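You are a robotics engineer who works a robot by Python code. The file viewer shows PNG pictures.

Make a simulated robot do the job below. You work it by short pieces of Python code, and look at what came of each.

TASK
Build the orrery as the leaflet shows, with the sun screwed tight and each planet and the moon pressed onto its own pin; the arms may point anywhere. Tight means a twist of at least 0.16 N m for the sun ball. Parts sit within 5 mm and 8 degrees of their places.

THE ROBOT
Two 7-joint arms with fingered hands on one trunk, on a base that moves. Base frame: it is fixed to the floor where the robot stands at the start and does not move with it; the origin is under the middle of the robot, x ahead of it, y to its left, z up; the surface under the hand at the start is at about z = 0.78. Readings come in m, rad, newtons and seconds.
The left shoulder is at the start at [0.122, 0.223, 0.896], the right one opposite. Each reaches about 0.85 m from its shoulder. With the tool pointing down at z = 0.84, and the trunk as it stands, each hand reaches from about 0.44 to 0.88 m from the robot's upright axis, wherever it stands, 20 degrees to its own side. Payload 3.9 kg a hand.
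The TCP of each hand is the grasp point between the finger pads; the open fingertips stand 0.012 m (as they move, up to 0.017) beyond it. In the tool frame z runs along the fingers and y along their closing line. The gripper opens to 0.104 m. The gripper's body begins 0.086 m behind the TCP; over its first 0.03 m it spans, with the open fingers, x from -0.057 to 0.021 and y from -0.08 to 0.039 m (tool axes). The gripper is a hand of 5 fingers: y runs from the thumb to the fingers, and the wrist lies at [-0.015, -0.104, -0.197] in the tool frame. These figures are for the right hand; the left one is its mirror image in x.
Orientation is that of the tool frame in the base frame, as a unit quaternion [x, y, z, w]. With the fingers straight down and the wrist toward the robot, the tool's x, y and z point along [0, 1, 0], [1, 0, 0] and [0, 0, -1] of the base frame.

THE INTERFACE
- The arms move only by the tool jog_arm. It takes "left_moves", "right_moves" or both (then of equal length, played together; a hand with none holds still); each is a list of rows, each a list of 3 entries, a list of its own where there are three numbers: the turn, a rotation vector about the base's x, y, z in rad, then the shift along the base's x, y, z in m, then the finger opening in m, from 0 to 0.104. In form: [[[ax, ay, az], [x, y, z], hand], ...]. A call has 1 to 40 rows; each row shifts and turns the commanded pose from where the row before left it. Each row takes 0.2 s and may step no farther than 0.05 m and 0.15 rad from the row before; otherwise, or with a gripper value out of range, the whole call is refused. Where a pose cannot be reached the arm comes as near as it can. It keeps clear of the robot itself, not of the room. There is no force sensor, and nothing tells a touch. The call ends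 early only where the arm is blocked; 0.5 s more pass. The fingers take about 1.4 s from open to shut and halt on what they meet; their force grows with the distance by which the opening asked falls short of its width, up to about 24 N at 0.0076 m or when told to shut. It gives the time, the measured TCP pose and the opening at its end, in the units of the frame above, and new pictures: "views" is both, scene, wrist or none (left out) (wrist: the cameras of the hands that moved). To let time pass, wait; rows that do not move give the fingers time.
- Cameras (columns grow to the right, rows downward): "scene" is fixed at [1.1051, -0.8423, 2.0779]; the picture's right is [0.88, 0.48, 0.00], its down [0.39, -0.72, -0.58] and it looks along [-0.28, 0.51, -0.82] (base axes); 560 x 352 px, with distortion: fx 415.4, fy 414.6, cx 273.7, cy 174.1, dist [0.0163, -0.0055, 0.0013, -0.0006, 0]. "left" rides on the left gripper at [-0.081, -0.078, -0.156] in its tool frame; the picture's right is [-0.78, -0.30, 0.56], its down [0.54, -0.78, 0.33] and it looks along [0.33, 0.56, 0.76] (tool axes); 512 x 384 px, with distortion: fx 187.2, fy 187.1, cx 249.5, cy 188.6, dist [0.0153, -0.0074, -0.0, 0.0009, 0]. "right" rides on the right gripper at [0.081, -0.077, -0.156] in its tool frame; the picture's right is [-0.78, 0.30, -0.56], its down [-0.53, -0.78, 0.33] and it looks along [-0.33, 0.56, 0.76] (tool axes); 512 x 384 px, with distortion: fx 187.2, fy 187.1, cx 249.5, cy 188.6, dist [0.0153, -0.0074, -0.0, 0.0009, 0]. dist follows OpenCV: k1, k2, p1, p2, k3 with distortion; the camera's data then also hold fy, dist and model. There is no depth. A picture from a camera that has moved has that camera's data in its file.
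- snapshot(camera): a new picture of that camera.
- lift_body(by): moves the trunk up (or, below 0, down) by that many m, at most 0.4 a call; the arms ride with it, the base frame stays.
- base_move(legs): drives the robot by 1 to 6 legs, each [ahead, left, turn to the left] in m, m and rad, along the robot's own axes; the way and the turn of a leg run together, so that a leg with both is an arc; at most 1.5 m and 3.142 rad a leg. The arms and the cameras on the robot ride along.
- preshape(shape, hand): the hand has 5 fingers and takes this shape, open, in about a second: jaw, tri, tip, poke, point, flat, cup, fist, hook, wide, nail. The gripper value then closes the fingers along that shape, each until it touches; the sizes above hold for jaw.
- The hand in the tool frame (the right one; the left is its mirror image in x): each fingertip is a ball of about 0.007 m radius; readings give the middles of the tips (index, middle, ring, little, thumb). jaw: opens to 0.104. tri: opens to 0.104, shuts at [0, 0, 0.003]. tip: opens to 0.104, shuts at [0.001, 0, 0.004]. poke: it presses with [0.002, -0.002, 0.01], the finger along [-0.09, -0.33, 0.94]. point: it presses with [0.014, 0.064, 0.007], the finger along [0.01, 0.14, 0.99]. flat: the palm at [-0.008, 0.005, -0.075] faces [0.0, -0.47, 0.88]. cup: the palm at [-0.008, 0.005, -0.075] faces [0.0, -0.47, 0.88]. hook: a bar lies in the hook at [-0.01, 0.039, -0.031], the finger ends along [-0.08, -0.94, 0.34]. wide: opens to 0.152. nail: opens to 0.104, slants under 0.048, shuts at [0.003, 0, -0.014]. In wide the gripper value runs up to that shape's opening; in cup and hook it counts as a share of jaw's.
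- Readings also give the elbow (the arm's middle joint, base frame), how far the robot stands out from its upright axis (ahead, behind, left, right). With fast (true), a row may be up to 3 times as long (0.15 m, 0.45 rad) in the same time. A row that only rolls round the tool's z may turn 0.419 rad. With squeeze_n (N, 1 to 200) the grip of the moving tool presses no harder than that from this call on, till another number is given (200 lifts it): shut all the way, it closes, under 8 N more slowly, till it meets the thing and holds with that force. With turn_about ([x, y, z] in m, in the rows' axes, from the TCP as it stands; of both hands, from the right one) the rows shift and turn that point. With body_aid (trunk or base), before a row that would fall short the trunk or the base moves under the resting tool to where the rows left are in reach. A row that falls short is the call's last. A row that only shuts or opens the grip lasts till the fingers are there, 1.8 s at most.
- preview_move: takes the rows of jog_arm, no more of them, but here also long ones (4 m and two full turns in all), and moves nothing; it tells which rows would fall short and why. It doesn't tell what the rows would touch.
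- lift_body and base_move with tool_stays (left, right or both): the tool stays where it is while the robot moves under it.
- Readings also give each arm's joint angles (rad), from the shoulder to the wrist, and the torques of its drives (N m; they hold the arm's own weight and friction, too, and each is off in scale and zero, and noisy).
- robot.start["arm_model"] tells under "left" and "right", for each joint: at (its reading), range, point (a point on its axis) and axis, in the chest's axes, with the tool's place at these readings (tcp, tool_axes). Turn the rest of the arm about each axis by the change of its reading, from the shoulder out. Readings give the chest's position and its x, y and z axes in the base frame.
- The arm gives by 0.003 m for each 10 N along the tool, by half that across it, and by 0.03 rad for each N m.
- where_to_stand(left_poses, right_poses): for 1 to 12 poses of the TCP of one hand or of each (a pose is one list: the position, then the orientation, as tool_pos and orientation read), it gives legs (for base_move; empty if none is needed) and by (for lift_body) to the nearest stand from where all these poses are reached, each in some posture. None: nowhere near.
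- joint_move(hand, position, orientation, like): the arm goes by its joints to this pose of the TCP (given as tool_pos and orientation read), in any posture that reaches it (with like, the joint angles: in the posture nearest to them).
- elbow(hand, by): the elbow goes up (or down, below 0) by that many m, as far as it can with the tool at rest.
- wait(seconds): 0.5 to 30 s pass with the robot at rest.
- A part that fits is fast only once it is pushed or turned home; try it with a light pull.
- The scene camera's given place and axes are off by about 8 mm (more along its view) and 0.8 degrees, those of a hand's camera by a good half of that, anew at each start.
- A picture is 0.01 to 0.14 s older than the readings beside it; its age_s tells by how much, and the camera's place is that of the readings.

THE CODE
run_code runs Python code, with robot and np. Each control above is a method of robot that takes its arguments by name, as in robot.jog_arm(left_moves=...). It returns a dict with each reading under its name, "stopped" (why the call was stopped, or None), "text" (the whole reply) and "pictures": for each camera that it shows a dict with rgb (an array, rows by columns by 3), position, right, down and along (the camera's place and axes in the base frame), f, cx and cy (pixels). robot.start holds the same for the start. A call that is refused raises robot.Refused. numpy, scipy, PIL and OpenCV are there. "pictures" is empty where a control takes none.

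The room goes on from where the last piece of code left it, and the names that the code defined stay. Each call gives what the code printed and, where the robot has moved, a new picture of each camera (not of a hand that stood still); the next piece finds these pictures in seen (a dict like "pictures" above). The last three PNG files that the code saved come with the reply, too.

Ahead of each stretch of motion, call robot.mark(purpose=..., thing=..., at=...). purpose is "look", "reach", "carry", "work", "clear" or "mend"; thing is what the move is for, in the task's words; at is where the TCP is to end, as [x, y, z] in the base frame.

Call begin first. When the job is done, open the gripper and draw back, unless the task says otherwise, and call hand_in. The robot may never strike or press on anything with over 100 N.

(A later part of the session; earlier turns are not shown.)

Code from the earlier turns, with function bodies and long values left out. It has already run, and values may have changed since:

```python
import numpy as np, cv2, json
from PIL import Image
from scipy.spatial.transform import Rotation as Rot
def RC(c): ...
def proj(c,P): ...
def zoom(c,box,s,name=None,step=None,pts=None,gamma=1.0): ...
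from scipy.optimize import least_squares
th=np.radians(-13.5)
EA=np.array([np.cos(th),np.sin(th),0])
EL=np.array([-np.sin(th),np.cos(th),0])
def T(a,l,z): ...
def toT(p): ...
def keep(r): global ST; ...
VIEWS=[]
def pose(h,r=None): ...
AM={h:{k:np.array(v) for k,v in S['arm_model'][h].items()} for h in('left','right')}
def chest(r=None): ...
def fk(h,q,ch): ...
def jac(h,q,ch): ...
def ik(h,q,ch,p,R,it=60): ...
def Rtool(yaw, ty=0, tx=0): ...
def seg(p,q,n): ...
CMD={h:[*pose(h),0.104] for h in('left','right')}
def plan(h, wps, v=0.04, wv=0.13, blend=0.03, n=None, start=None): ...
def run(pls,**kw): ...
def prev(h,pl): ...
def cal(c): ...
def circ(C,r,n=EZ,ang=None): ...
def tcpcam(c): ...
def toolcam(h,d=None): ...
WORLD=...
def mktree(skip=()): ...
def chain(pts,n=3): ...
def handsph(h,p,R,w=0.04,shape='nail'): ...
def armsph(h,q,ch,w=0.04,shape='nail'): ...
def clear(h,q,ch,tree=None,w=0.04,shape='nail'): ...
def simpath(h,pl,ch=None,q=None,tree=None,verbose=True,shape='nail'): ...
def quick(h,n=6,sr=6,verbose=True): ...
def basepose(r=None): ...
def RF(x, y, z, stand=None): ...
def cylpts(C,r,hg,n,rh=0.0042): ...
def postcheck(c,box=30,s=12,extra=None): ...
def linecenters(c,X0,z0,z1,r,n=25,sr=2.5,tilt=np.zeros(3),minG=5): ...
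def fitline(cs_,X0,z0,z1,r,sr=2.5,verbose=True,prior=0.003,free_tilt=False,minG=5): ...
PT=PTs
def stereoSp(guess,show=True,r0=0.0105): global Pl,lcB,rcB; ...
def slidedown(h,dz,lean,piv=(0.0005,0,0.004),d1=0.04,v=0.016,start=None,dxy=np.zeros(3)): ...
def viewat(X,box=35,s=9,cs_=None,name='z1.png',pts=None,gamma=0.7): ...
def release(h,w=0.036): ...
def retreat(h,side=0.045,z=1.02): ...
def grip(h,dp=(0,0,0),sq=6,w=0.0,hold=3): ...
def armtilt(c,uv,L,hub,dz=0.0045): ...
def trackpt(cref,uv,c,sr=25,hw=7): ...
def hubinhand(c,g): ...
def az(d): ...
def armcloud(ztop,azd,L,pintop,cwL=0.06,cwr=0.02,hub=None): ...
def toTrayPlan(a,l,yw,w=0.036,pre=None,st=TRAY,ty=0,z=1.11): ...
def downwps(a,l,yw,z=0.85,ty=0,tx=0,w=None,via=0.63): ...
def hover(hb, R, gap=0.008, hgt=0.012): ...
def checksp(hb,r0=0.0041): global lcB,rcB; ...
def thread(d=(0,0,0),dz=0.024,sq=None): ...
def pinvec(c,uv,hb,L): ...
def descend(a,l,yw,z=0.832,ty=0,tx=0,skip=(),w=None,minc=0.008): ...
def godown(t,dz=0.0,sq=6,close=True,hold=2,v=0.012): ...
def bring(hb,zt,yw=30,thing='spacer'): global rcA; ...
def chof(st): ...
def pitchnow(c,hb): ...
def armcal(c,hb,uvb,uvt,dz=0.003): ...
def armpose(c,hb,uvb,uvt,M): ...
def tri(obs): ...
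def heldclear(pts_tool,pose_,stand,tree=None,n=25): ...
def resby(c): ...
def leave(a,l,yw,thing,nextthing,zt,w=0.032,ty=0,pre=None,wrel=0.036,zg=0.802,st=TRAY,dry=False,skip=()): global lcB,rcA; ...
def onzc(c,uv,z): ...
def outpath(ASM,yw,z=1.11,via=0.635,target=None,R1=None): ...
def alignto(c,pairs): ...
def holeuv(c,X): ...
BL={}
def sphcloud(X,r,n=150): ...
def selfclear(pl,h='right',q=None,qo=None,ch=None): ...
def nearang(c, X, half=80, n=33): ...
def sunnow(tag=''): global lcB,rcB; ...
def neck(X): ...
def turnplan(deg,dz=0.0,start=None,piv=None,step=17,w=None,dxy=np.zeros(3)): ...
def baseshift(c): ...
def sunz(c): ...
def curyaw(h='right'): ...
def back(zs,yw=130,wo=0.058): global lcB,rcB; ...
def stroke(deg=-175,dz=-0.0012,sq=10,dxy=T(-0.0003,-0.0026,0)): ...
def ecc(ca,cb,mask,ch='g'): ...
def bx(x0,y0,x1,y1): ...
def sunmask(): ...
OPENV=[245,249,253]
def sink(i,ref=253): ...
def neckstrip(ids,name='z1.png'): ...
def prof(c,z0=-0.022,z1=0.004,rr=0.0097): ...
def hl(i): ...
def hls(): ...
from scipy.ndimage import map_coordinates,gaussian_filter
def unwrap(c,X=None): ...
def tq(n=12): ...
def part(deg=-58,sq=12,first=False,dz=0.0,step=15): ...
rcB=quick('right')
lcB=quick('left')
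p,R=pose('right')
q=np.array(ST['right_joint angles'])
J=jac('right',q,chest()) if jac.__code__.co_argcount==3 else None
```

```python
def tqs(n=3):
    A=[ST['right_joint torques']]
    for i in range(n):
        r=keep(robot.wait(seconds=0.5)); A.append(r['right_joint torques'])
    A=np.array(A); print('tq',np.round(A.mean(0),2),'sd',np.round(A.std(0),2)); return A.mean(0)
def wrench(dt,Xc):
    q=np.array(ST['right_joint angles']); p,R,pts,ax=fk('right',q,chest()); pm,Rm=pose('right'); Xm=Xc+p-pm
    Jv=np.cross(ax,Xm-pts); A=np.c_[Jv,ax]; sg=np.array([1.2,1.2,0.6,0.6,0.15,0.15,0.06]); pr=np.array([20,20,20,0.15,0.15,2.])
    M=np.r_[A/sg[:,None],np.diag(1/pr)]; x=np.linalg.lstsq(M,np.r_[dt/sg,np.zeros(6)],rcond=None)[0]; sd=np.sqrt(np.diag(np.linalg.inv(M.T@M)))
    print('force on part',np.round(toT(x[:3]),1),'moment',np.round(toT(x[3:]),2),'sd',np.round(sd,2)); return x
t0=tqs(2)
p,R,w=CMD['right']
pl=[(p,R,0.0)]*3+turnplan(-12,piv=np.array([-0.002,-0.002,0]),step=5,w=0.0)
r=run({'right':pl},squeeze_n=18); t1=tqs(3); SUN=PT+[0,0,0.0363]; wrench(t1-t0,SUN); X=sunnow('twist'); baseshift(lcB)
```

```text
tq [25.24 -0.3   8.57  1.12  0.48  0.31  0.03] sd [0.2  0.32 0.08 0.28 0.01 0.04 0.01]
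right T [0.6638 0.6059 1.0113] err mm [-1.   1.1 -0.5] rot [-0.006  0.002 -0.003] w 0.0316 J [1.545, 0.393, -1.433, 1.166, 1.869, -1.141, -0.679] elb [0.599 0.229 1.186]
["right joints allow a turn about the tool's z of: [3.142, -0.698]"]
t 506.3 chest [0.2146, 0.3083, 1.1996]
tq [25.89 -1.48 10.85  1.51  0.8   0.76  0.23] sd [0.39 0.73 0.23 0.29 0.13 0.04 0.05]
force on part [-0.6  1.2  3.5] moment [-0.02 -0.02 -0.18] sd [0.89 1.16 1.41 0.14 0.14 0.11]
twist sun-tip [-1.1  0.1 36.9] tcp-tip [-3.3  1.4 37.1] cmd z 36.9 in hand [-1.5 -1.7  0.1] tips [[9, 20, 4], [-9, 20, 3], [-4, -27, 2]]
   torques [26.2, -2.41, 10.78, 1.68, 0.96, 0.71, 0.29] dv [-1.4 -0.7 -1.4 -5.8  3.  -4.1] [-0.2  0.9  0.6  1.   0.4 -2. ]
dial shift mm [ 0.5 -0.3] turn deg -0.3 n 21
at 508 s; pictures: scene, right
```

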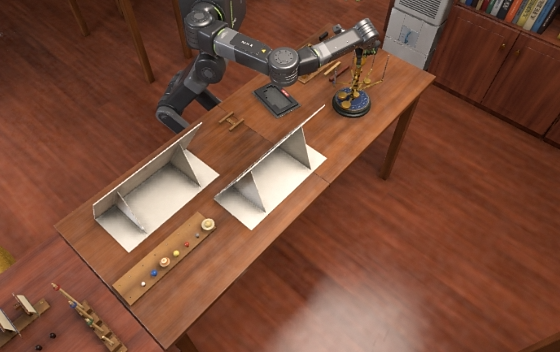

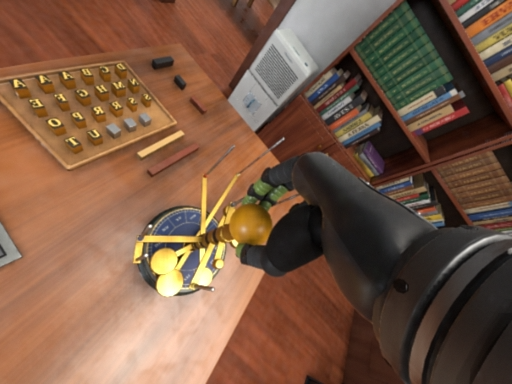

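```python
pl=turnplan(-12,piv=np.array([-0.002,-0.002,0]),step=5,w=0.0)
r=run({'right':pl},squeeze_n=18); t2=tqs(3); wrench(t2-t0,SUN); wrench(t2-t1,SUN); X=sunnow('twist'); baseshift(lcB); print(np.round(1000*rcB['tips'][[0,1,4]],1))
```

```text
right T [0.6666 0.6065 1.011 ] err mm [ 1.6  1.1 -0.8] rot [0.    0.002 0.007] w 0.0301 J [1.564, 0.442, -1.497, 1.281, 1.765, -1.018, -0.4] elb [0.605 0.212 1.193]
["right joints allow a turn about the tool's z of: [2.967, -0.873]"]
t 508.9 chest [0.2144, 0.3086, 1.2018]
tq [24.52 -2.66 10.96  2.68  1.12  0.68  0.53] sd [0.36 0.27 0.22 0.15 0.02 0.05 0.04]
force on part [-3.4  1.7  2.7] moment [-0.03 -0.06 -0.44] sd [0.91 1.21 1.43 0.14 0.14 0.11]
force on part [-2.5  0.6 -0.9] moment [-0.02 -0.05 -0.29] sd [0.91 1.21 1.43 0.14 0.14 0.11]
twist sun-tip [-0.6  0.4 37.5] tcp-tip [-1.6  2.7 36. ] cmd z 36.9 in hand [-1.6 -1.3  0.1] tips [[9, 20, 2], [-9, 20, 3], [-5, -27, 2]]
   torques [24.39, -2.76, 11.18, 2.59, 1.11, 0.73, 0.55] dv [-1.2 -1.3 -0.6 -2.8  0.2 -3.9] [-0.2  0.7  0.3  0.7  0.  -2. ]
dial shift mm [ 0.5 -0.4] turn deg -0.4 n 22
[[  8.7  19.8   2.2]
 [ -8.7  20.    2.8]
 [ -5.1 -26.9   1.7]]
at 510 s; pictures: scene, right
```

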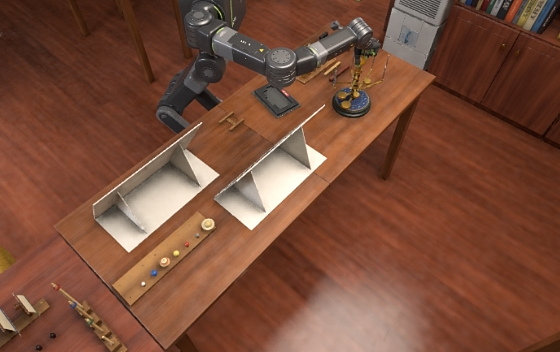

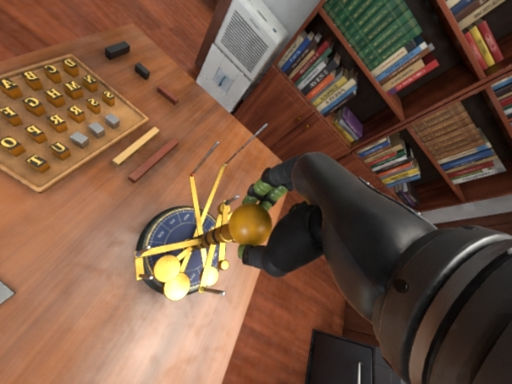

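```python
PINS={'Saturn':(101.6,0.18),'Jupiter':(69.5,0.137),'Mars':(134.5,0.112),'Earth':(-139,0.085),'Moon':(-122,0.089),'Venus':(-78,0.06),'Mercury':(107,0.04)}
PN={k:np.r_[(PT+az(a)*r)[:2],0.99] for k,(a,r) in PINS.items()}
for c in VIEWS[222:]:
    if c['cam']=='right':
        y=c['tR'][:,1]; print(c['id'],np.round(toT(c['tp']),3),'yaw %.0f'%np.degrees(np.arctan2(y@EL,y@EA)),'dv' in c, end=' | ')
```

```text
222 [0.665 0.604 1.038] yaw 130 True | 224 [0.665 0.604 1.038] yaw 130 True | 226 [0.668 0.602 1.025] yaw 130 True | 228 [0.667 0.603 1.023] yaw 130 True | 230 [0.665 0.603 1.025] yaw 130 True | 232 [0.665 0.605 1.022] yaw 130 True | 234 [0.665 0.604 1.018] yaw 130 True | 236 [0.665 0.603 1.018] yaw 130 True | 238 [0.664 0.605 1.016] yaw 130 True | 240 [0.666 0.605 1.016] yaw 44 True | 242 [0.667 0.605 1.015] yaw -45 True | 244 [0.667 0.604 1.016] yaw 130 True | 246 [0.668 0.605 1.013] yaw -45 True | 248 [0.665 0.606 1.014] yaw 130 True | 250 [0.666 0.603 1.013] yaw -45 True | 252 [0.666 0.606 1.014] yaw 130 True | 254 [0.668 0.605 1.012] yaw -45 True | 256 [0.665 0.606 1.014] yaw 130 True | 258 [0.668 0.603 1.011] yaw -45 True | 260 [0.664 0.607 1.012] yaw 130 True | 262 [0.666 0.603 1.01 ] yaw -46 True | 264 [0.664 0.605 1.013] yaw 130 True | 266 [0.667 0.602 1.011] yaw -46 True | 268 [0.664 0.605 1.012] yaw 130 True | 270 [0.668 0.604 1.011] yaw -46 True | 272 [0.664 0.605 1.013] yaw 129 True | 274 [0.665 0.608 1.013] yaw 72 True | 276 [0.665 0.609 1.011] yaw 14 True | 278 [0.665 0.61  1.012] yaw 13 True | 280 [0.663 0.606 1.013] yaw 120 True | 282 [0.665 0.605 1.011] yaw 108 True | 284 [0.667 0.607 1.011] yaw 97 True |
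at 510 s; pictures: none, as the robot has not moved
```

```python
def pinsheet(ids,PN,box=14,s=7,name='z1.png',keys=None):
    rows_=[]
    for i in ids:
        c=VIEWS[i]; ims=[]
        for k in keys or PN:
            X=PN[k]; uv=proj(cal(c),X); u=np.round(np.clip(uv,-100,700)); ims.append(zoom(c,(u[0]-box,u[1]-box,u[0]+box,u[1]+box),s,None,None,gamma=0.75,pts=proj(cal(c),np.array([X,X-[0,0,0.01],X-[0,0,0.02]]))))
        rows_.append(np.hstack(ims))
    Image.fromarray(np.vstack(rows_)).save(name)
pinsheet([266,240,274,282,272,283],PN)
```

```text
at 510 s; pictures: z1.png
```

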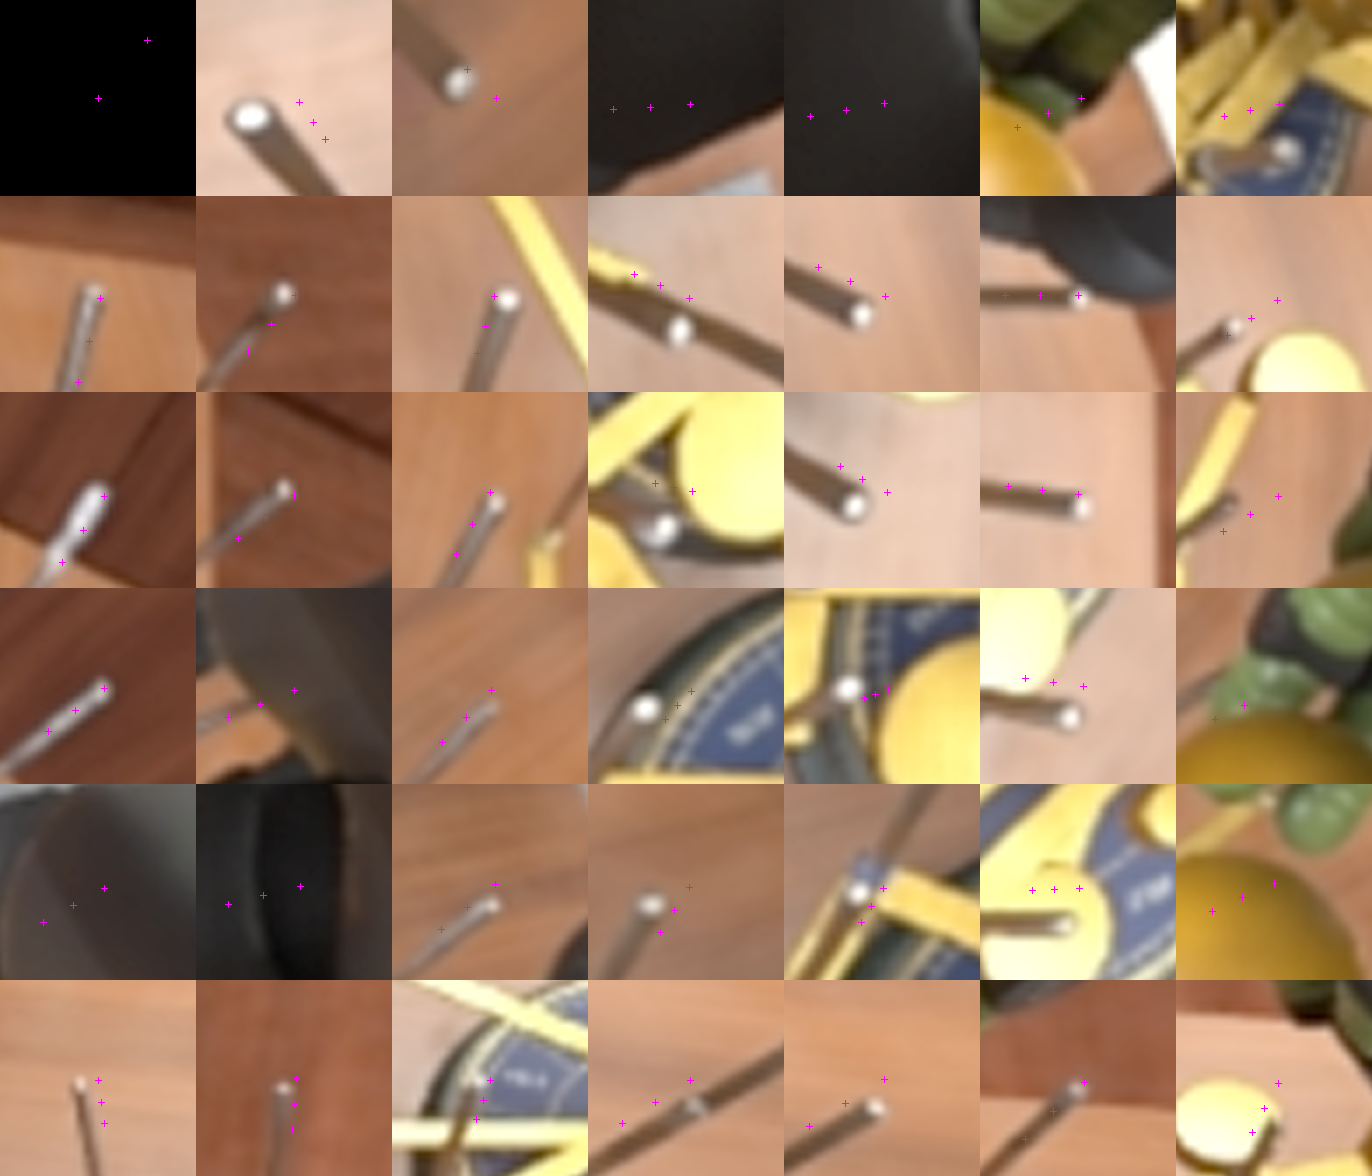

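```python
def tipdot(c,uv,sr=4,sig=0.9):
    b=c['rgbf'][...,2]; H,W=b.shape
    if not(sr+4<uv[0]<W-sr-5 and sr+4<uv[1]<H-sr-5): return None
    x0,y0=int(round(uv[0])),int(round(uv[1])); k=sr+4; P=b[y0-k:y0+k+1,x0-k:x0+k+1].astype(float)
    D=gaussian_filter(P,sig)-gaussian_filter(P,2.5*sig); U=cv2.resize(D,None,fx=10,fy=10,interpolation=cv2.INTER_CUBIC)
    ys,xs=np.mgrid[:U.shape[0],:U.shape[1]]; xs=(xs+0.5)/10-0.5-k+x0; ys=(ys+0.5)/10-0.5-k+y0
    U2=np.where((xs-uv[0])**2+(ys-uv[1])**2<sr*sr,U,-99); j=np.unravel_index(U2.argmax(),U.shape)
    if U2[j]<7: return None
    return np.array([xs[j],ys[j]]),U2[j]
def pintri(X,ids,srs=(7,3,2),verbose=False):
    for sr in srs:
        O=[(VIEWS[i],)+o for i in ids for o in [tipdot(VIEWS[i],proj(cal(VIEWS[i]),X),sr)] if o]
        CC=[cal(c) for c,_,_ in O]
        f=lambda x:np.concatenate([proj(cc,x)-uv for cc,(c,uv,s) in zip(CC,O)])
        o=least_squares(f,X,loss='cauchy',f_scale=1.5 if sr>4 else 0.4,x_scale=0.001); X=o.x
    e=np.linalg.norm(o.fun.reshape(-1,2),axis=1)
    if verbose: print([(c['id'],round(v,1)) for (c,_,_),v in zip(O,e)])
    return X,len(O),np.median(e)
ids=[238,240,242,244,248,258,262,266,272,274,280,282,284,241,243,273,281,283]
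for k in PN:
    X0=PN[k].copy()
    if k=='Mercury': X0=np.r_[(PT+az(112)*0.043)[:2],0.985]
    if k=='Earth': X0=np.r_[(PT+az(-136)*0.088)[:2],0.99]
    X,n,e=pintri(X0,ids,verbose=True); PN[k]=X; d=toT(X-PT); print(k,np.round(toT(X),4),'az %.1f r %.4f'%(np.degrees(np.arctan2(d[1],d[0])),np.hypot(d[0],d[1])),n,round(e,2))
pinsheet([266,240,274,282,272,283],PN)
```

```text
[(240, np.float64(0.2)), (274, np.float64(1.5)), (280, np.float64(2.0)), (282, np.float64(0.4)), (284, np.float64(1.2)), (241, np.float64(0.3)), (243, np.float64(0.3)), (273, np.float64(0.1)), (281, np.float64(0.4)), (283, np.float64(0.5))]
Saturn [0.6309 0.7845 0.9853] az 100.9 r 0.1847 10 0.43
[(240, np.float64(0.4)), (242, np.float64(1.1)), (258, np.float64(0.8)), (262, np.float64(0.4)), (266, np.float64(0.6)), (274, np.float64(0.5)), (241, np.float64(0.1)), (243, np.float64(0.4)), (273, np.float64(0.0)), (281, np.float64(0.3)), (283, np.float64(0.4))]
Jupiter [0.7149 0.7353 0.9852] az 69.7 r 0.1409 11 0.38
[(238, np.float64(0.9)), (240, np.float64(0.7)), (242, np.float64(0.4)), (244, np.float64(2.0)), (248, np.float64(0.6)), (258, np.float64(0.3)), (262, np.float64(0.7)), (266, np.float64(1.1)), (272, np.float64(0.3)), (274, np.float64(0.3)), (280, np.float64(0.2)), (282, np.float64(0.8)), (284, np.float64(0.1)), (241, np.float64(0.7)), (243, np.float64(1.4)), (273, np.float64(1.2)), (281, np.float64(1.1)), (283, np.float64(0.6))]
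Mars [0.5896 0.685  0.9846] az 133.0 r 0.1118 18 0.69
[(238, np.float64(0.4)), (240, np.float64(0.9)), (244, np.float64(0.3)), (248, np.float64(0.5)), (272, np.float64(0.8)), (274, np.float64(0.2)), (280, np.float64(0.8)), (282, np.float64(1.5)), (284, np.float64(1.3)), (241, np.float64(0.2)), (243, np.float64(0.3)), (273, np.float64(0.2)), (281, np.float64(0.4)), (283, np.float64(0.6))]
Earth [0.6007 0.5433 0.9837] az -137.4 r 0.0885 14 0.46
[(238, np.float64(0.6)), (240, np.float64(1.0)), (244, np.float64(0.1)), (248, np.float64(0.4)), (272, np.float64(1.0)), (274, np.float64(0.4)), (280, np.float64(1.2)), (282, np.float64(1.3)), (284, np.float64(0.9)), (241, np.float64(0.5)), (243, np.float64(0.5)), (273, np.float64(0.4)), (281, np.float64(0.3)), (283, np.float64(0.2))]
Moon [0.6169 0.5256 0.9837] az -122.3 r 0.0918 14 0.49
[(238, np.float64(0.3)), (240, np.float64(0.8)), (242, np.float64(1.9)), (244, np.float64(0.3)), (248, np.float64(0.4)), (258, np.float64(2.0)), (262, np.float64(1.5)), (266, np.float64(2.0)), (272, np.float64(1.3)), (274, np.float64(0.9)), (280, np.float64(0.3)), (282, np.float64(0.3)), (284, np.float64(0.2)), (243, np.float64(0.3)), (273, np.float64(0.1)), (281, np.float64(0.9)), (283, np.float64(0.3))]
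Venus [0.6824 0.5421 0.9836] az -74.9 r 0.0633 17 0.44
[(240, np.float64(0.4)), (242, np.float64(0.3)), (258, np.float64(0.1)), (262, np.float64(0.7)), (266, np.float64(0.6)), (280, np.float64(1.0)), (284, np.float64(1.6)), (241, np.float64(0.9)), (243, np.float64(1.2)), (273, np.float64(1.1)), (281, np.float64(2.4))]
Mercury [0.6483 0.6402 0.9849] az 115.4 r 0.0410 11 0.86
at 510 s; pictures: z1.png
```

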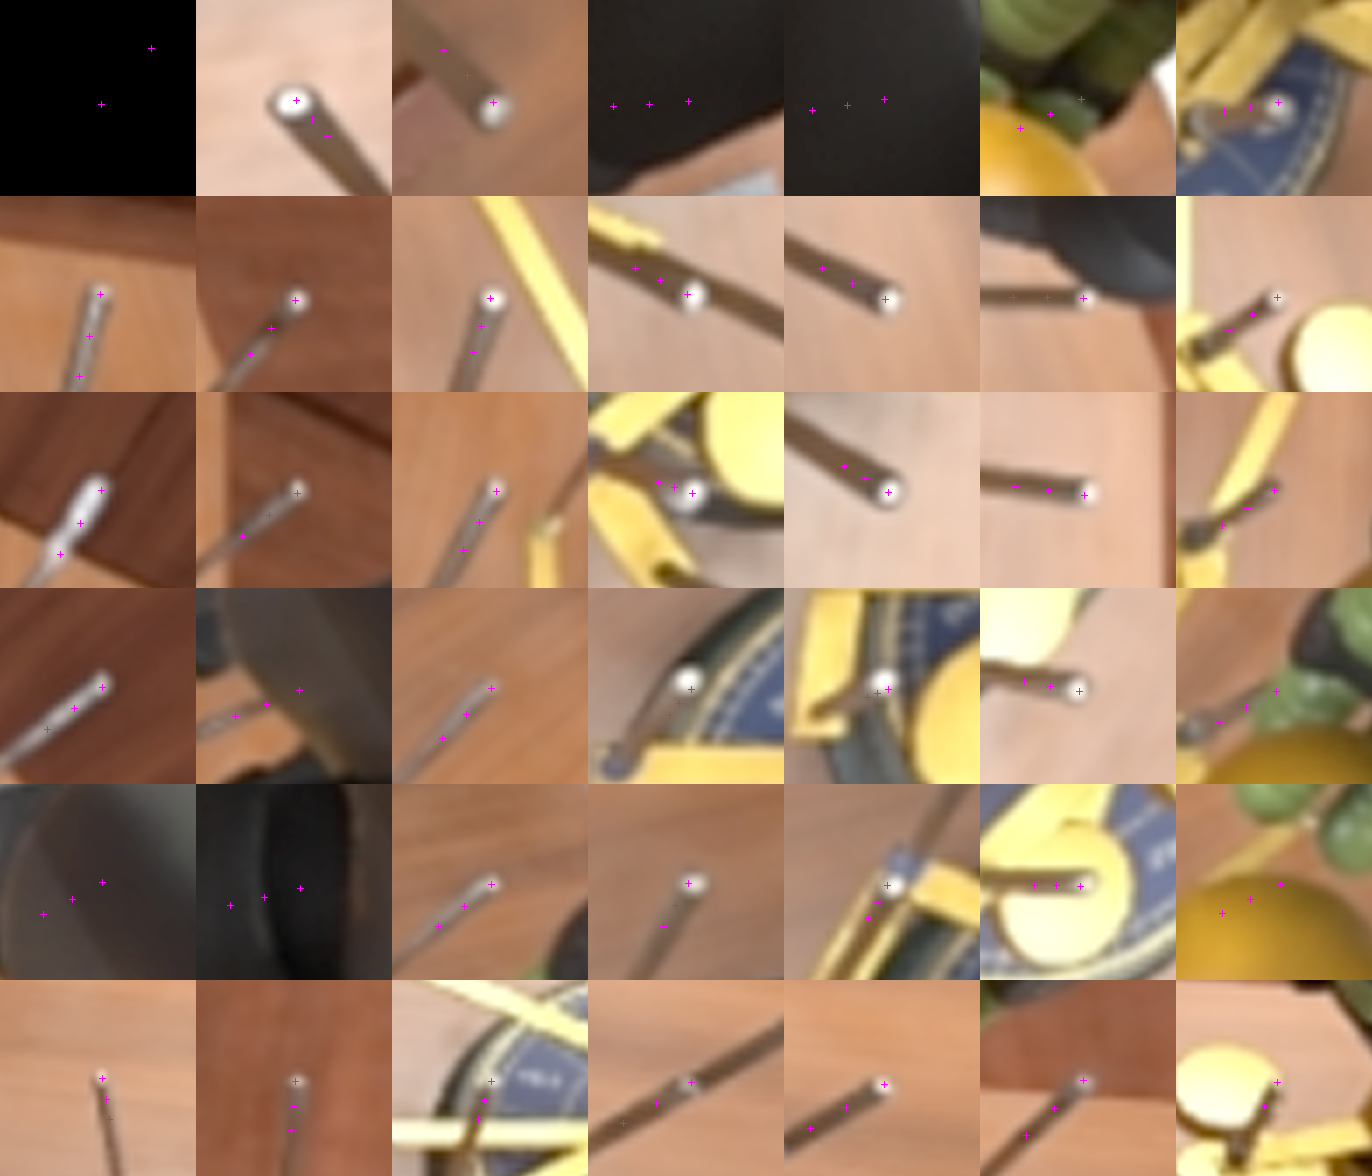

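```python
print({k:(np.round(toT(v[0]),4),v[1]) if isinstance(v,(tuple,list)) else v for k,v in BL.items()})
for c in VIEWS:
    if c['cam']=='right' and c.get('shape') in('tip','tri') and c['id']%7==0: print(c['id'],c['shape'],c['w'],np.round(1000*c['tips']).astype(int).tolist())
# best views of each ball
best={}
for k,v in BL.items():
    X=v[0] if isinstance(v,(tuple,list)) else v; L=[]
    for c in VIEWS:
        if c['cam']=='scene': continue
        cc=cal(c); d=X-cc['position']; 
        if d@cc['along']<0.05: continue
        uv=proj(cc,X)
        if 15<uv[0]<497 and 15<uv[1]<369:
            s=np.linalg.norm(proj(cc,X-[0,0,0.01])-uv); L.append((round(s,1),c['id']))
    best[k]=sorted(L)[::-1][:8]; print(k,best[k])
```

```text
{'saturn': (array([ 0.65  , -0.2085,  0.8105]), 0.0125), 'mercury': (array([ 0.6502, -0.259 ,  0.8039]), np.float64(0.00637590215243613)), 'mars': (array([ 0.6503, -0.3033,  0.8043]), np.float64(0.007727619990599946)), 'venus': (array([ 0.6499, -0.3485,  0.8065]), np.float64(0.009526855301985689)), 'jupiter': (array([ 0.65  , -0.393 ,  0.8128]), 0.0155), 'earth': (array([ 0.6502, -0.4378,  0.807 ]), np.float64(0.009607507551163942)), 'moon': (array([ 0.6494, -0.4825,  0.803 ]), np.float64(0.005762835835192908)), 'sun': (array([ 0.6498, -0.5355,  0.8383]), 0.022)}
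42 tip 0.0329 [[0, 25, 4], [-9, -4, -48], [-25, -7, -56], [-36, -8, -62], [-1, -26, 4]]
63 tip 0.0145 [[1, 13, 4], [-9, -2, -59], [-24, -4, -67], [-37, -4, -69], [1, -15, 2]]
77 tip 0.0347 [[0, 26, 4], [-10, -4, -47], [-26, -7, -56], [-36, -9, -62], [0, -26, 3]]
84 tip 0.0189 [[1, 15, 4], [-9, -1, -59], [-25, -4, -65], [-37, -5, -69], [0, -16, 4]]
91 tip 0.0111 [[0, 12, 4], [-9, -2, -56], [-25, -7, -65], [-36, -8, -69], [0, -17, 3]]
98 tip 0.0139 [[1, 13, 5], [-8, -2, -59], [-26, -4, -66], [-37, -4, -71], [2, -18, 4]]
105 tip 0.0142 [[1, 14, 4], [-7, -4, -55], [-25, -6, -62], [-36, -8, -68], [0, -17, 3]]
112 tip 0.0132 [[1, 13, 4], [-8, -4, -59], [-25, -5, -65], [-38, -6, -70], [0, -16, 3]]
133 tip 0.0164 [[0, 14, 4], [-8, -3, -57], [-26, -4, -64], [-36, -6, -70], [0, -18, 3]]
140 tip 0.0138 [[1, 14, 4], [-8, -2, -59], [-25, -4, -66], [-37, -6, -71], [1, -16, 3]]
147 tip 0.0348 [[1, 26, 4], [-9, -4, -48], [-26, -7, -55], [-37, -7, -61], [0, -27, 3]]
175 tip 0.0354 [[0, 24, 4], [-9, -4, -47], [-25, -7, -55], [-37, -8, -63], [0, -26, 3]]
196 tip 0.0119 [[2, 14, 5], [-8, -3, -54], [-25, -6, -61], [-37, -7, -67], [1, -17, 3]]
203 tip 0.013 [[0, 13, 5], [-9, -3, -55], [-25, -6, -61], [-36, -6, -67], [0, -18, 3]]
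217 tri 0.0349 [[8, 23, 3], [-10, 25, 4], [-25, -6, -64], [-36, -7, -70], [0, -27, 3]]
224 tri 0.0341 [[9, 22, 5], [-8, 23, 3], [-24, -5, -66], [-38, -5, -71], [0, -27, 2]]
238 tri 0.0348 [[8, 22, 4], [-8, 23, 4], [-24, -5, -66], [-38, -5, -71], [0, -26, 3]]
252 tri 0.0603 [[9, 37, 4], [-9, 36, 4], [-25, -7, -57], [-37, -9, -61], [0, -39, 3]]
266 tri 0.0299 [[9, 20, 3], [-10, 20, 4], [-25, -3, -66], [-38, -6, -70], [-1, -26, 3]]
280 tri 0.0623 [[9, 40, 4], [-9, 38, 4], [-25, -7, -55], [-36, -8, -62], [0, -38, 3]]
saturn [(np.float64(8.0), 17), (np.float64(7.9), 25), (np.float64(7.3), 148), (np.float64(7.3), 11), (np.float64(7.1), 122), (np.float64(7.1), 121), (np.float64(7.0), 120), (np.float64(6.9), 116)]
mercury [(np.float64(7.5), 11), (np.float64(7.4), 193), (np.float64(7.3), 194), (np.float64(6.9), 122), (np.float64(6.9), 121), (np.float64(6.8), 120), (np.float64(6.8), 116), (np.float64(6.7), 115)]
mars [(np.float64(7.4), 218), (np.float64(7.1), 194), (np.float64(7.1), 193), (np.float64(7.0), 44), (np.float64(7.0), 43), (np.float64(6.8), 122), (np.float64(6.7), 121), (np.float64(6.7), 120)]
venus [(np.float64(7.7), 217), (np.float64(7.0), 216), (np.float64(6.9), 194), (np.float64(6.9), 193), (np.float64(6.7), 116), (np.float64(6.7), 115), (np.float64(6.5), 78), (np.float64(6.4), 79)]
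jupiter [(np.float64(8.2), 78), (np.float64(8.1), 79), (np.float64(6.9), 194), (np.float64(6.9), 193), (np.float64(6.9), 105), (np.float64(6.8), 116), (np.float64(6.7), 115), (np.float64(6.5), 138)]
earth [(np.float64(7.6), 105), (np.float64(6.6), 194), (np.float64(6.6), 193), (np.float64(6.6), 138), (np.float64(6.5), 116), (np.float64(6.5), 115), (np.float64(6.0), 164), (np.float64(6.0), 104)]
moon [(np.float64(7.4), 138), (np.float64(6.5), 194), (np.float64(6.5), 193), (np.float64(6.3), 116), (np.float64(6.3), 115), (np.float64(5.9), 164), (np.float64(5.8), 137), (np.float64(5.7), 192)]
sun [(np.float64(8.8), 164), (np.float64(8.0), 194), (np.float64(8.0), 193), (np.float64(6.9), 192), (np.float64(6.6), 163), (np.float64(6.4), 178), (np.float64(6.3), 177), (np.float64(5.6), 217)]
at 510 s; pictures: none, as the robot has not moved
```

```python
rows_=[]
for ids in ([17,11,218,217,78,105,138],[193]*7,[116]*7,[122,122,122,122,164,164,164]):
    ims=[]
    for i,k in zip(ids,['saturn','mercury','mars','venus','jupiter','earth','moon']):
        c=VIEWS[i]; X=T(*BL[k][0]); u=np.round(proj(cal(c),X-[0,0,0.005])); b=27 if k in('saturn','jupiter') else 18
        ims.append(zoom(c,(u[0]-b,u[1]-b,u[0]+b,u[1]+b),216/(2*b),None,None,gamma=0.8))
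    rows_.append(np.hstack(ims))
Image.fromarray(np.vstack(rows_)).save('z1.png')
```

```text
at 510 s; pictures: z1.png
```

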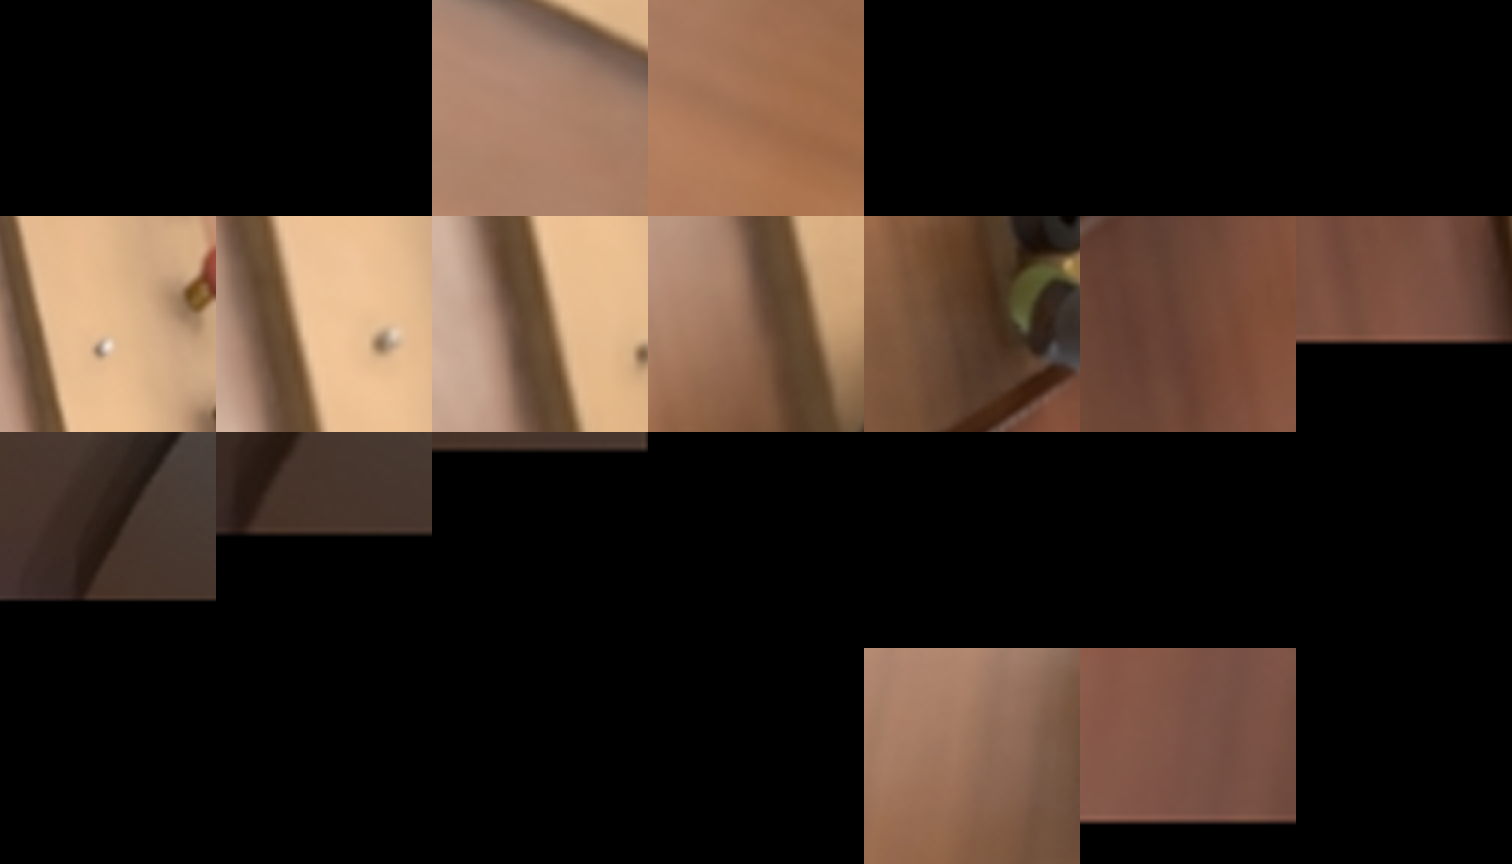

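```python
rows_=[]
for ids in ([17,11,218,217,78,105,138],[193]*7,[116]*7,[122,122,122,122,164,164,164]):
    ims=[]
    for i,k in zip(ids,['saturn','mercury','mars','venus','jupiter','earth','moon']):
        c=VIEWS[i]; X=BL[k][0]; u=np.round(proj(cal(c),X-[0,0,0.005])); b=36 if k=='saturn' else 27 if k=='jupiter' else 18
        ims.append(zoom(c,(u[0]-b,u[1]-b,u[0]+b,u[1]+b),216/(2*b),None,None,gamma=0.8))
    rows_.append(np.hstack(ims))
Image.fromarray(np.vstack(rows_)).save('z1.png')
```

```text
at 510 s; pictures: z1.png
```

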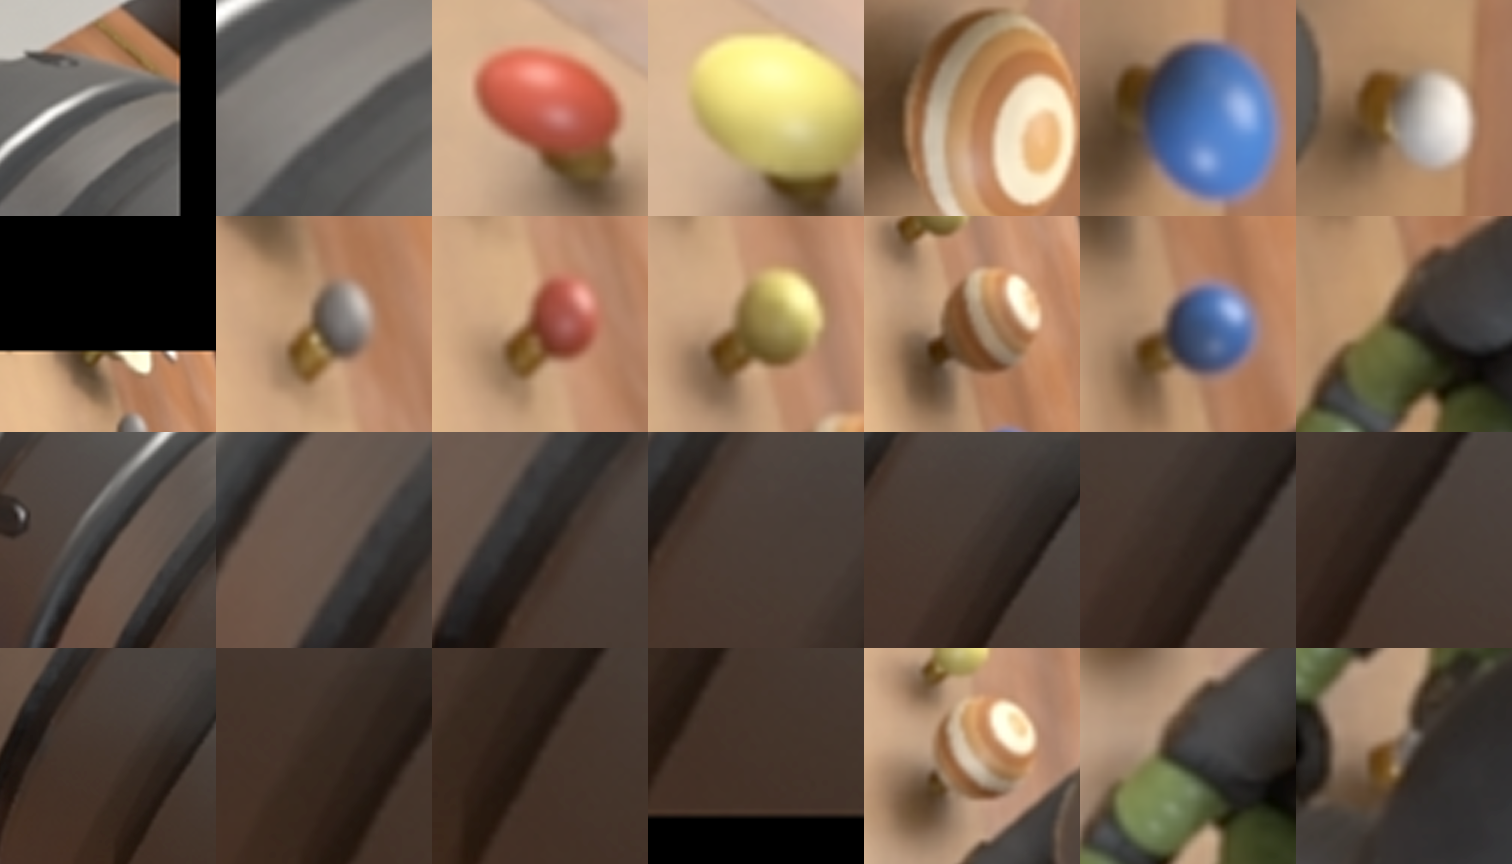

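```python
pL,RL=pose('left'); print(toT(pL),np.degrees(np.arctan2(RL[:,1]@EL,RL[:,1]@EA)),RL[:,2],toT(cal(lcB)['position']),ST['left_joint angles'],ST['stands out'])
S=np.array([toT(x) for x in WORLD['stands']]); 
for l0,l1 in((-0.03,0.31),(-0.46,-0.13)):
    m=(S[:,1]>l0)&(S[:,1]<l1)
    for z0 in (0.78,0.85,0.9,0.95,1.0): 
        mm=m&(S[:,2]>z0); print(l0,z0,S[mm,0].min().round(3),S[mm,0].max().round(3))
for k,v in WORLD.items():
    S=np.array([toT(x) for x in v[::max(1,len(v)//300)]]); print(k,S.min(0).round(3),S.max(0).round(3))
```

```text
[0.4836 0.7752 1.0981] 35.51735736432756 [ 0.1278 -0.3213 -0.9383] [0.4372 0.7138 1.2742] [1.66, 1.084, -1.393, 2.023, 1.264, -1.189, 1.23] [0.634, 0.356, 0.574, 0.415]
-0.03 0.78 0.574 0.757
-0.03 0.85 0.616 0.736
-0.03 0.9 0.643 0.726
-0.03 0.95 0.672 0.726
-0.03 1.0 0.702 0.726
-0.46 0.78 0.323 0.505
-0.46 0.85 0.365 0.485
-0.46 0.9 0.392 0.476
-0.46 0.95 0.422 0.476
-0.46 1.0 0.452 0.476
stands [ 0.323 -0.452  0.783] [0.751 0.298 1.045]
A [0.63  0.515 0.83 ] [0.7  0.78 0.99]
post [0.666 0.603 0.81 ] [0.666 0.603 0.976]
base [0.582 0.518 0.796] [0.749 0.682 0.811]
chase [0.3   0.33  0.797] [0.511 0.49  0.797]
type [0.275 0.555 0.81 ] [0.44 0.79 0.81]
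saturn [ 0.626 -0.232  0.798] [ 0.674 -0.184  0.823]
mercury [ 0.644 -0.265  0.798] [ 0.656 -0.253  0.81 ]
mars [ 0.643 -0.311  0.797] [ 0.658 -0.296  0.812]
venus [ 0.641 -0.358  0.797] [ 0.659 -0.339  0.816]
jupiter [ 0.635 -0.408  0.797] [ 0.665 -0.378  0.828]
earth [ 0.641 -0.447  0.798] [ 0.66  -0.428  0.816]
moon [ 0.644 -0.488  0.797] [ 0.655 -0.477  0.809]
rest [0.312 0.14  0.795] [0.412 0.24  0.795]
C [0.626 0.531 0.855] [0.713 0.731 0.99 ]
pegs [ 0.593 -0.535  0.793] [ 0.593 -0.25   0.796]
E [0.587 0.554 0.881] [0.715 0.683 0.99 ]
D [0.602 0.528 0.906] [0.712 0.645 0.991]
B [0.647 0.542 0.931] [0.679 0.652 0.991]
rack [ 0.585 -0.657  0.795] [ 0.742 -0.653  1.007]
sticks [0.468 0.653 0.792] [0.524 0.78  0.792]
F [0.654 0.564 0.956] [0.681 0.641 0.991]
at 510 s; pictures: none, as the robot has not moved
```

```python
SUN=PT+[0,0,0.0363]
WORLD['sun']=np.vstack([sphcloud(SUN,0.0217,400),np.vstack([circ(np.r_[PT[:2],z],0.0108)[0][::6] for z in np.arange(0.82,0.99,0.008)])])
for k in PN: PN[k][2]=0.9845
AZ={'Saturn':0.83,'Jupiter':0.855,'Mars':0.881,'Earth':0.906,'Moon':0.906,'Venus':0.931,'Mercury':0.956}
for k in PN: WORLD['pin'+k]=np.vstack([seg(np.r_[PN[k][:2],AZ[k]],PN[k],30),seg(np.r_[PN[k][:2],AZ[k]],np.r_[PT[:2],AZ[k]],30)])
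for k in 'ABCDEF':
    v=WORLD[k]; WORLD[k]=v[v[:,2]<{'A':0.845,'C':0.87,'E':0.895,'D':0.92,'B':0.945,'F':0.968}[k]]
OT=mktree()
_hs=handsph
def handsph(h,p,R,w=0.04,shape='nail'):
    if shape!='tri': return _hs(h,p,R,w,shape)
    d=_hs(h,p,R,w,'tip'); m=np.array([1 if h=='right' else -1,1,1]); f=lambda P:p+(np.array(P)*m)@R.T; s=w/2+0.007
    fg=[chain([(x+0.002*np.sign(x),0.022,-0.082),(x,0.03+0.5*s,-0.05),(x,s+0.008,-0.018),(x,s,0.003)]) for x in(0.009,-0.009)]
    thb=chain([(0.004,-0.035-0.3*s,-0.065),(0.002,-s-0.012,-0.025),(0,-s-0.002,0.003)])
    cur=np.vstack([chain([(x,0.022,-0.082+0.0),(x,0.03,-0.04+dz),(x,0.003,-0.032+dz),(x,-0.005,-0.047+dz)]) for x,dz in((-0.027,-0.006),(-0.046,-0.014))])
    d['tips']=(f(np.vstack(fg+[thb])),0.008); d['curl']=(f(cur),0.009); return d
hd0=np.degrees(basepose()[1]-th); print(toT(basepose()[0]),hd0)
LP=(0.435,0.14,0.91); LYAW=-82
wL=[(RF(0.46,0.185,1.03),None,None),(RF(*LP),Rtool(LYAW+hd0),None)]
wL[0]=(wL[0][0],Rot.from_rotvec(0.5*Rot.from_matrix(wL[1][1]@CMD['left'][1].T).as_rotvec()).as_matrix()@CMD['left'][1],None)
plL=plan('left',wL); qL=simpath('left',plL); prev('left',plL); selfclear(plL,'left')
print(toT(plL[-1][0]))
```

```text
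[0.1548 0.363  0.    ] 28.626085791453733
sim left 14 err 0.0000 lim 0.50(j4) curl:57 body:62 [ 1.32  0.88 -1.49  1.76  1.77 -0.94 -0.71] [0.133 0.879 1.141]
every row is in reach
self (0.133, 'body', 'tips', array([0.47, 0.69, 0.91]))
[0.4696 0.6943 0.91  ]
at 510 s; pictures: scene
```

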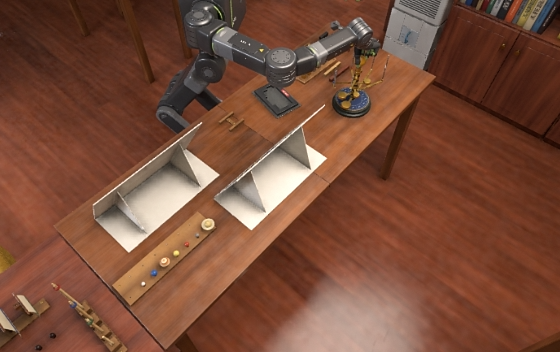

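```python
def camof(h,p,R):
    t=dict(toolcam(h)); c=dict(t); c['position']=p+R@t['position']
    for k in('right','down','along'): c[k]=R@t[k]
    return c
RB={'Mercury':0.0064,'Venus':0.0095,'Earth':0.0096,'Moon':0.0058,'Saturn':0.0125,'Jupiter':0.0155,'Mars':0.0077}
def view_ok(X,cam,sph):
    d=cam['position']-X; L=np.linalg.norm(d); d=d/L; best=9
    for k,(P,r) in sph.items():
        t=np.clip((P-X)@d,0,L-0.03); best=min(best,(np.linalg.norm(X+t[:,None]*d-P,axis=1)-r).min())
    return best
def evalpin(k,l,yw,ty,hd=30,shape='tri',a=0.15):
    st=(a,l,hd); ch=chof(st); pl_=RF(*LP,st); Rl=Rtool(LYAW+hd); cL=camof('left',pl_,Rl); X=PN[k]; r=RB[k]
    R=Rtool(yw,ty); C=X+[0,0,r+0.0005]; p=C-R@np.array([0,0,0.0035]); cR=camof('right',p+[0,0,0.009],R)
    q=np.array(ST['right_joint angles']); p0,R0,_,_=fk('right',q,ch)
    for pp,RR,w in plan('right',[(p+[0,0,0.06],R,0.02),(p,R,0.02)],start=(p0,R0,0.02)): q,e=ik('right',q,ch,pp,RR,30)
    lo,hi=AM['right']['range'].T; tr=mktree(('pin'+k,)); w=2*r+0.008
    cl={kk:int(v*1000) for kk,v in clear('right',q,ch,tr,w,shape).items() if v<0.05}
    So=armsph('left',qL,ch,0.03,'nail'); Sr=armsph('right',q,ch,w,shape); sc=min(np.linalg.norm(P[:,None]-P2[None],axis=2).min()-r1-r2 for P,r1 in Sr.values() for P2,r2 in So.values())
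    dL=toT(cL['position']-X); dR=toT(cR['position']-X); ang=np.degrees(np.arccos(dL@dR/np.linalg.norm(dL)/np.linalg.norm(dR)))
    H=handsph('right',p+[0,0,0.009],R,2*r-0.002,shape); H={kk:v for kk,v in H.items() if kk!='cam'}; H['sun']=(SUN[None],0.0217)
    for kk in PLACED: H[kk]=((PN[kk]+[0,0,RB[kk]])[None],RB[kk])
    print(k,'l',l,'yaw',yw,'ty',ty,'ik %.4f lim %.2f'%(e,np.minimum(q-lo,hi-q).min()),cl,'self %d'%(sc*1000),'| L az %.0f el %.0f d %.2f uv'%(np.degrees(np.arctan2(dL[1],dL[0]))%360,np.degrees(np.arcsin(dL[2]/np.linalg.norm(dL))),np.linalg.norm(dL)),np.round(proj(cL,X)),'stereo %.0f'%ang,'vis L %.1f R %.1f'%(1000*view_ok(X+[0,0,0.003],cL,H),1000*view_ok(X+[0,0,0.003],cR,H)),'Lclear %d'%(1000*min(clear('left',qL,ch,OT,0.03).values())))
PLACED=[]
for yw,ty in((25,-20),(45,-20),(60,-20),(70,-20),(60,-25),(60,20)): evalpin('Mercury',0.40,yw,ty)
PLACED=['Mercury']
for yw in(45,60,75): evalpin('Venus',0.31,yw,0); evalpin('Venus',0.28,yw,0)
for yw in(60,75,90): evalpin('Earth',0.30,yw,0)
PLACED+=['Venus','Earth']; WORLD['tmp']=sphcloud(PN['Earth']+[0,0,0.0096],0.0096)
for yw in(20,30,45,60): evalpin('Moon',0.22,yw,0); evalpin('Moon',0.22,yw,0,shape='tip')
del WORLD['tmp']
for k,l in(('Saturn',0.54),('Jupiter',0.52),('Mars',0.44)):
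    for yw in(60,80): evalpin(k,l,yw,0)
```

```text
Mercury l 0.4 yaw 25 ty -20 ik 0.0000 lim 0.51 {'tips': 10, 'curl': 10, 'body': 45} self 62 | L az 161 el 15 d 0.33 uv [135. 127.] stereo 30 vis L 6.4 R 5.3 Lclear 88
Mercury l 0.4 yaw 45 ty -20 ik 0.0000 lim 0.67 {'tips': 14, 'curl': 12, 'thenar': 48, 'body': 48} self 83 | L az 161 el 15 d 0.33 uv [135. 127.] stereo 27 vis L 9.2 R 5.3 Lclear 88
Mercury l 0.4 yaw 60 ty -20 ik 0.0000 lim 0.74 {'tips': 9, 'curl': 14, 'thenar': 42} self 102 | L az 161 el 15 d 0.33 uv [135. 127.] stereo 32 vis L 8.1 R 5.3 Lclear 88
Mercury l 0.4 yaw 70 ty -20 ik 0.0000 lim 0.77 {'tips': 5, 'curl': 15, 'thenar': 37} self 121 | L az 161 el 15 d 0.33 uv [135. 127.] stereo 38 vis L 6.8 R 5.3 Lclear 88
Mercury l 0.4 yaw 60 ty -25 ik 0.0000 lim 0.72 {'tips': 9, 'curl': 17, 'thenar': 45} self 88 | L az 161 el 15 d 0.33 uv [135. 127.] stereo 28 vis L 7.8 R 6.0 Lclear 88
Mercury l 0.4 yaw 60 ty 20 ik 0.0000 lim 0.97 {'tips': -1, 'curl': -1, 'thenar': 16, 'body': 29} self 147 | L az 161 el 15 d 0.33 uv [135. 127.] stereo 66 vis L 10.3 R 0.5 Lclear 88
Venus l 0.31 yaw 45 ty 0 ik 0.0000 lim 0.82 {'tips': 16} self 161 | L az 161 el 13 d 0.36 uv [128. 126.] stereo 46 vis L 13.3 R 4.7 Lclear 75
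Venus l 0.28 yaw 45 ty 0 ik 0.0000 lim 0.79 {'tips': 16} self 147 | L az 166 el 14 d 0.36 uv [120. 143.] stereo 45 vis L 12.5 R 4.7 Lclear 88
Venus l 0.31 yaw 60 ty 0 ik 0.0000 lim 0.87 {'tips': 10, 'curl': 49, 'body': 49} self 179 | L az 161 el 13 d 0.36 uv [128. 126.] stereo 50 vis L 14.5 R 4.7 Lclear 75
Venus l 0.28 yaw 60 ty 0 ik 0.0000 lim 0.83 {'tips': 10, 'curl': 49, 'body': 49} self 163 | L az 166 el 14 d 0.36 uv [120. 143.] stereo 48 vis L 14.5 R 4.7 Lclear 88
Venus l 0.31 yaw 75 ty 0 ik 0.0000 lim 0.94 {'tips': 5, 'curl': 41, 'body': 47} self 175 | L az 161 el 13 d 0.36 uv [128. 126.] stereo 57 vis L 12.3 R 4.7 Lclear 75
Venus l 0.28 yaw 75 ty 0 ik 0.0000 lim 0.84 {'tips': 5, 'curl': 41, 'body': 47} self 163 | L az 166 el 14 d 0.36 uv [120. 143.] stereo 54 vis L 13.0 R 4.7 Lclear 88
Earth l 0.3 yaw 60 ty 0 ik 0.0000 lim 0.77 {'tips': 21, 'curl': 32} self 105 | L az 158 el 17 d 0.29 uv [150. 124.] stereo 48 vis L 13.8 R 4.8 Lclear 79
Earth l 0.3 yaw 75 ty 0 ik 0.0000 lim 0.83 {'tips': 16, 'curl': 28} self 99 | L az 158 el 17 d 0.29 uv [150. 124.] stereo 55 vis L 11.2 R 4.8 Lclear 79
Earth l 0.3 yaw 90 ty 0 ik 0.0000 lim 0.92 {'tips': 11, 'curl': 23, 'body': 49} self 93 | L az 158 el 17 d 0.29 uv [150. 124.] stereo 63 vis L 8.2 R 4.8 Lclear 79
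Moon l 0.22 yaw 20 ty 0 ik 0.0000 lim 0.52 {'tips': 6, 'curl': 44} self 57 | L az 171 el 17 d 0.29 uv [125. 169.] stereo 42 vis L 3.0 R 2.0 Lclear 82
Moon l 0.22 yaw 20 ty 0 ik 0.0000 lim 0.52 {'tips': 6, 'curl': 27} self 57 | L az 171 el 17 d 0.29 uv [125. 169.] stereo 42 vis L 2.9 R 0.6 Lclear 82
Moon l 0.22 yaw 30 ty 0 ik 0.0000 lim 0.58 {'tips': 8, 'curl': 45} self 63 | L az 171 el 17 d 0.29 uv [125. 169.] stereo 40 vis L 4.6 R 2.0 Lclear 82
Moon l 0.22 yaw 30 ty 0 ik 0.0000 lim 0.58 {'tips': 8, 'curl': 27} self 63 | L az 171 el 17 d 0.29 uv [125. 169.] stereo 40 vis L 4.1 R 0.6 Lclear 82
Moon l 0.22 yaw 45 ty 0 ik 0.0000 lim 0.65 {'tips': 4, 'curl': 45} self 82 | L az 171 el 17 d 0.29 uv [125. 169.] stereo 40 vis L 5.5 R 2.0 Lclear 82
Moon l 0.22 yaw 45 ty 0 ik 0.0000 lim 0.65 {'tips': 9, 'curl': 27} self 82 | L az 171 el 17 d 0.29 uv [125. 169.] stereo 40 vis L 5.5 R 0.6 Lclear 82
Moon l 0.22 yaw 60 ty 0 ik 0.0000 lim 0.70 {'tips': 0, 'curl': 41} self 94 | L az 171 el 17 d 0.29 uv [125. 169.] stereo 43 vis L 5.5 R 2.0 Lclear 82
Moon l 0.22 yaw 60 ty 0 ik 0.0000 lim 0.70 {'tips': 5, 'curl': 26} self 95 | L az 171 el 17 d 0.29 uv [125. 169.] stereo 43 vis L 5.5 R 0.6 Lclear 82
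Saturn l 0.54 yaw 60 ty 0 ik 0.0000 lim 0.85 {} self 130 | L az 160 el 16 d 0.31 uv [139. 128.] stereo 49 vis L 18.3 R 6.9 Lclear 129
Saturn l 0.54 yaw 80 ty 0 ik 0.0000 lim 0.92 {} self 121 | L az 160 el 16 d 0.31 uv [139. 128.] stereo 58 vis L 14.9 R 6.9 Lclear 129
Jupiter l 0.52 yaw 60 ty 0 ik 0.0000 lim 0.89 {} self 207 | L az 160 el 12 d 0.40 uv [124. 120.] stereo 52 vis L 23.0 R 9.1 Lclear 120
Jupiter l 0.52 yaw 80 ty 0 ik 0.0000 lim 0.95 {} self 208 | L az 160 el 12 d 0.40 uv [124. 120.] stereo 61 vis L 19.7 R 9.1 Lclear 120
Mars l 0.44 yaw 60 ty 0 ik 0.0000 lim 0.75 {'curl': 46} self 96 | L az 157 el 18 d 0.28 uv [153. 124.] stereo 48 vis L 10.9 R 3.4 Lclear 106
Mars l 0.44 yaw 80 ty 0 ik 0.0000 lim 0.83 {} self 88 | L az 157 el 18 d 0.28 uv [153. 124.] stereo 57 vis L 7.5 R 3.4 Lclear 106
at 510 s; pictures: none, as the robot has not moved
```

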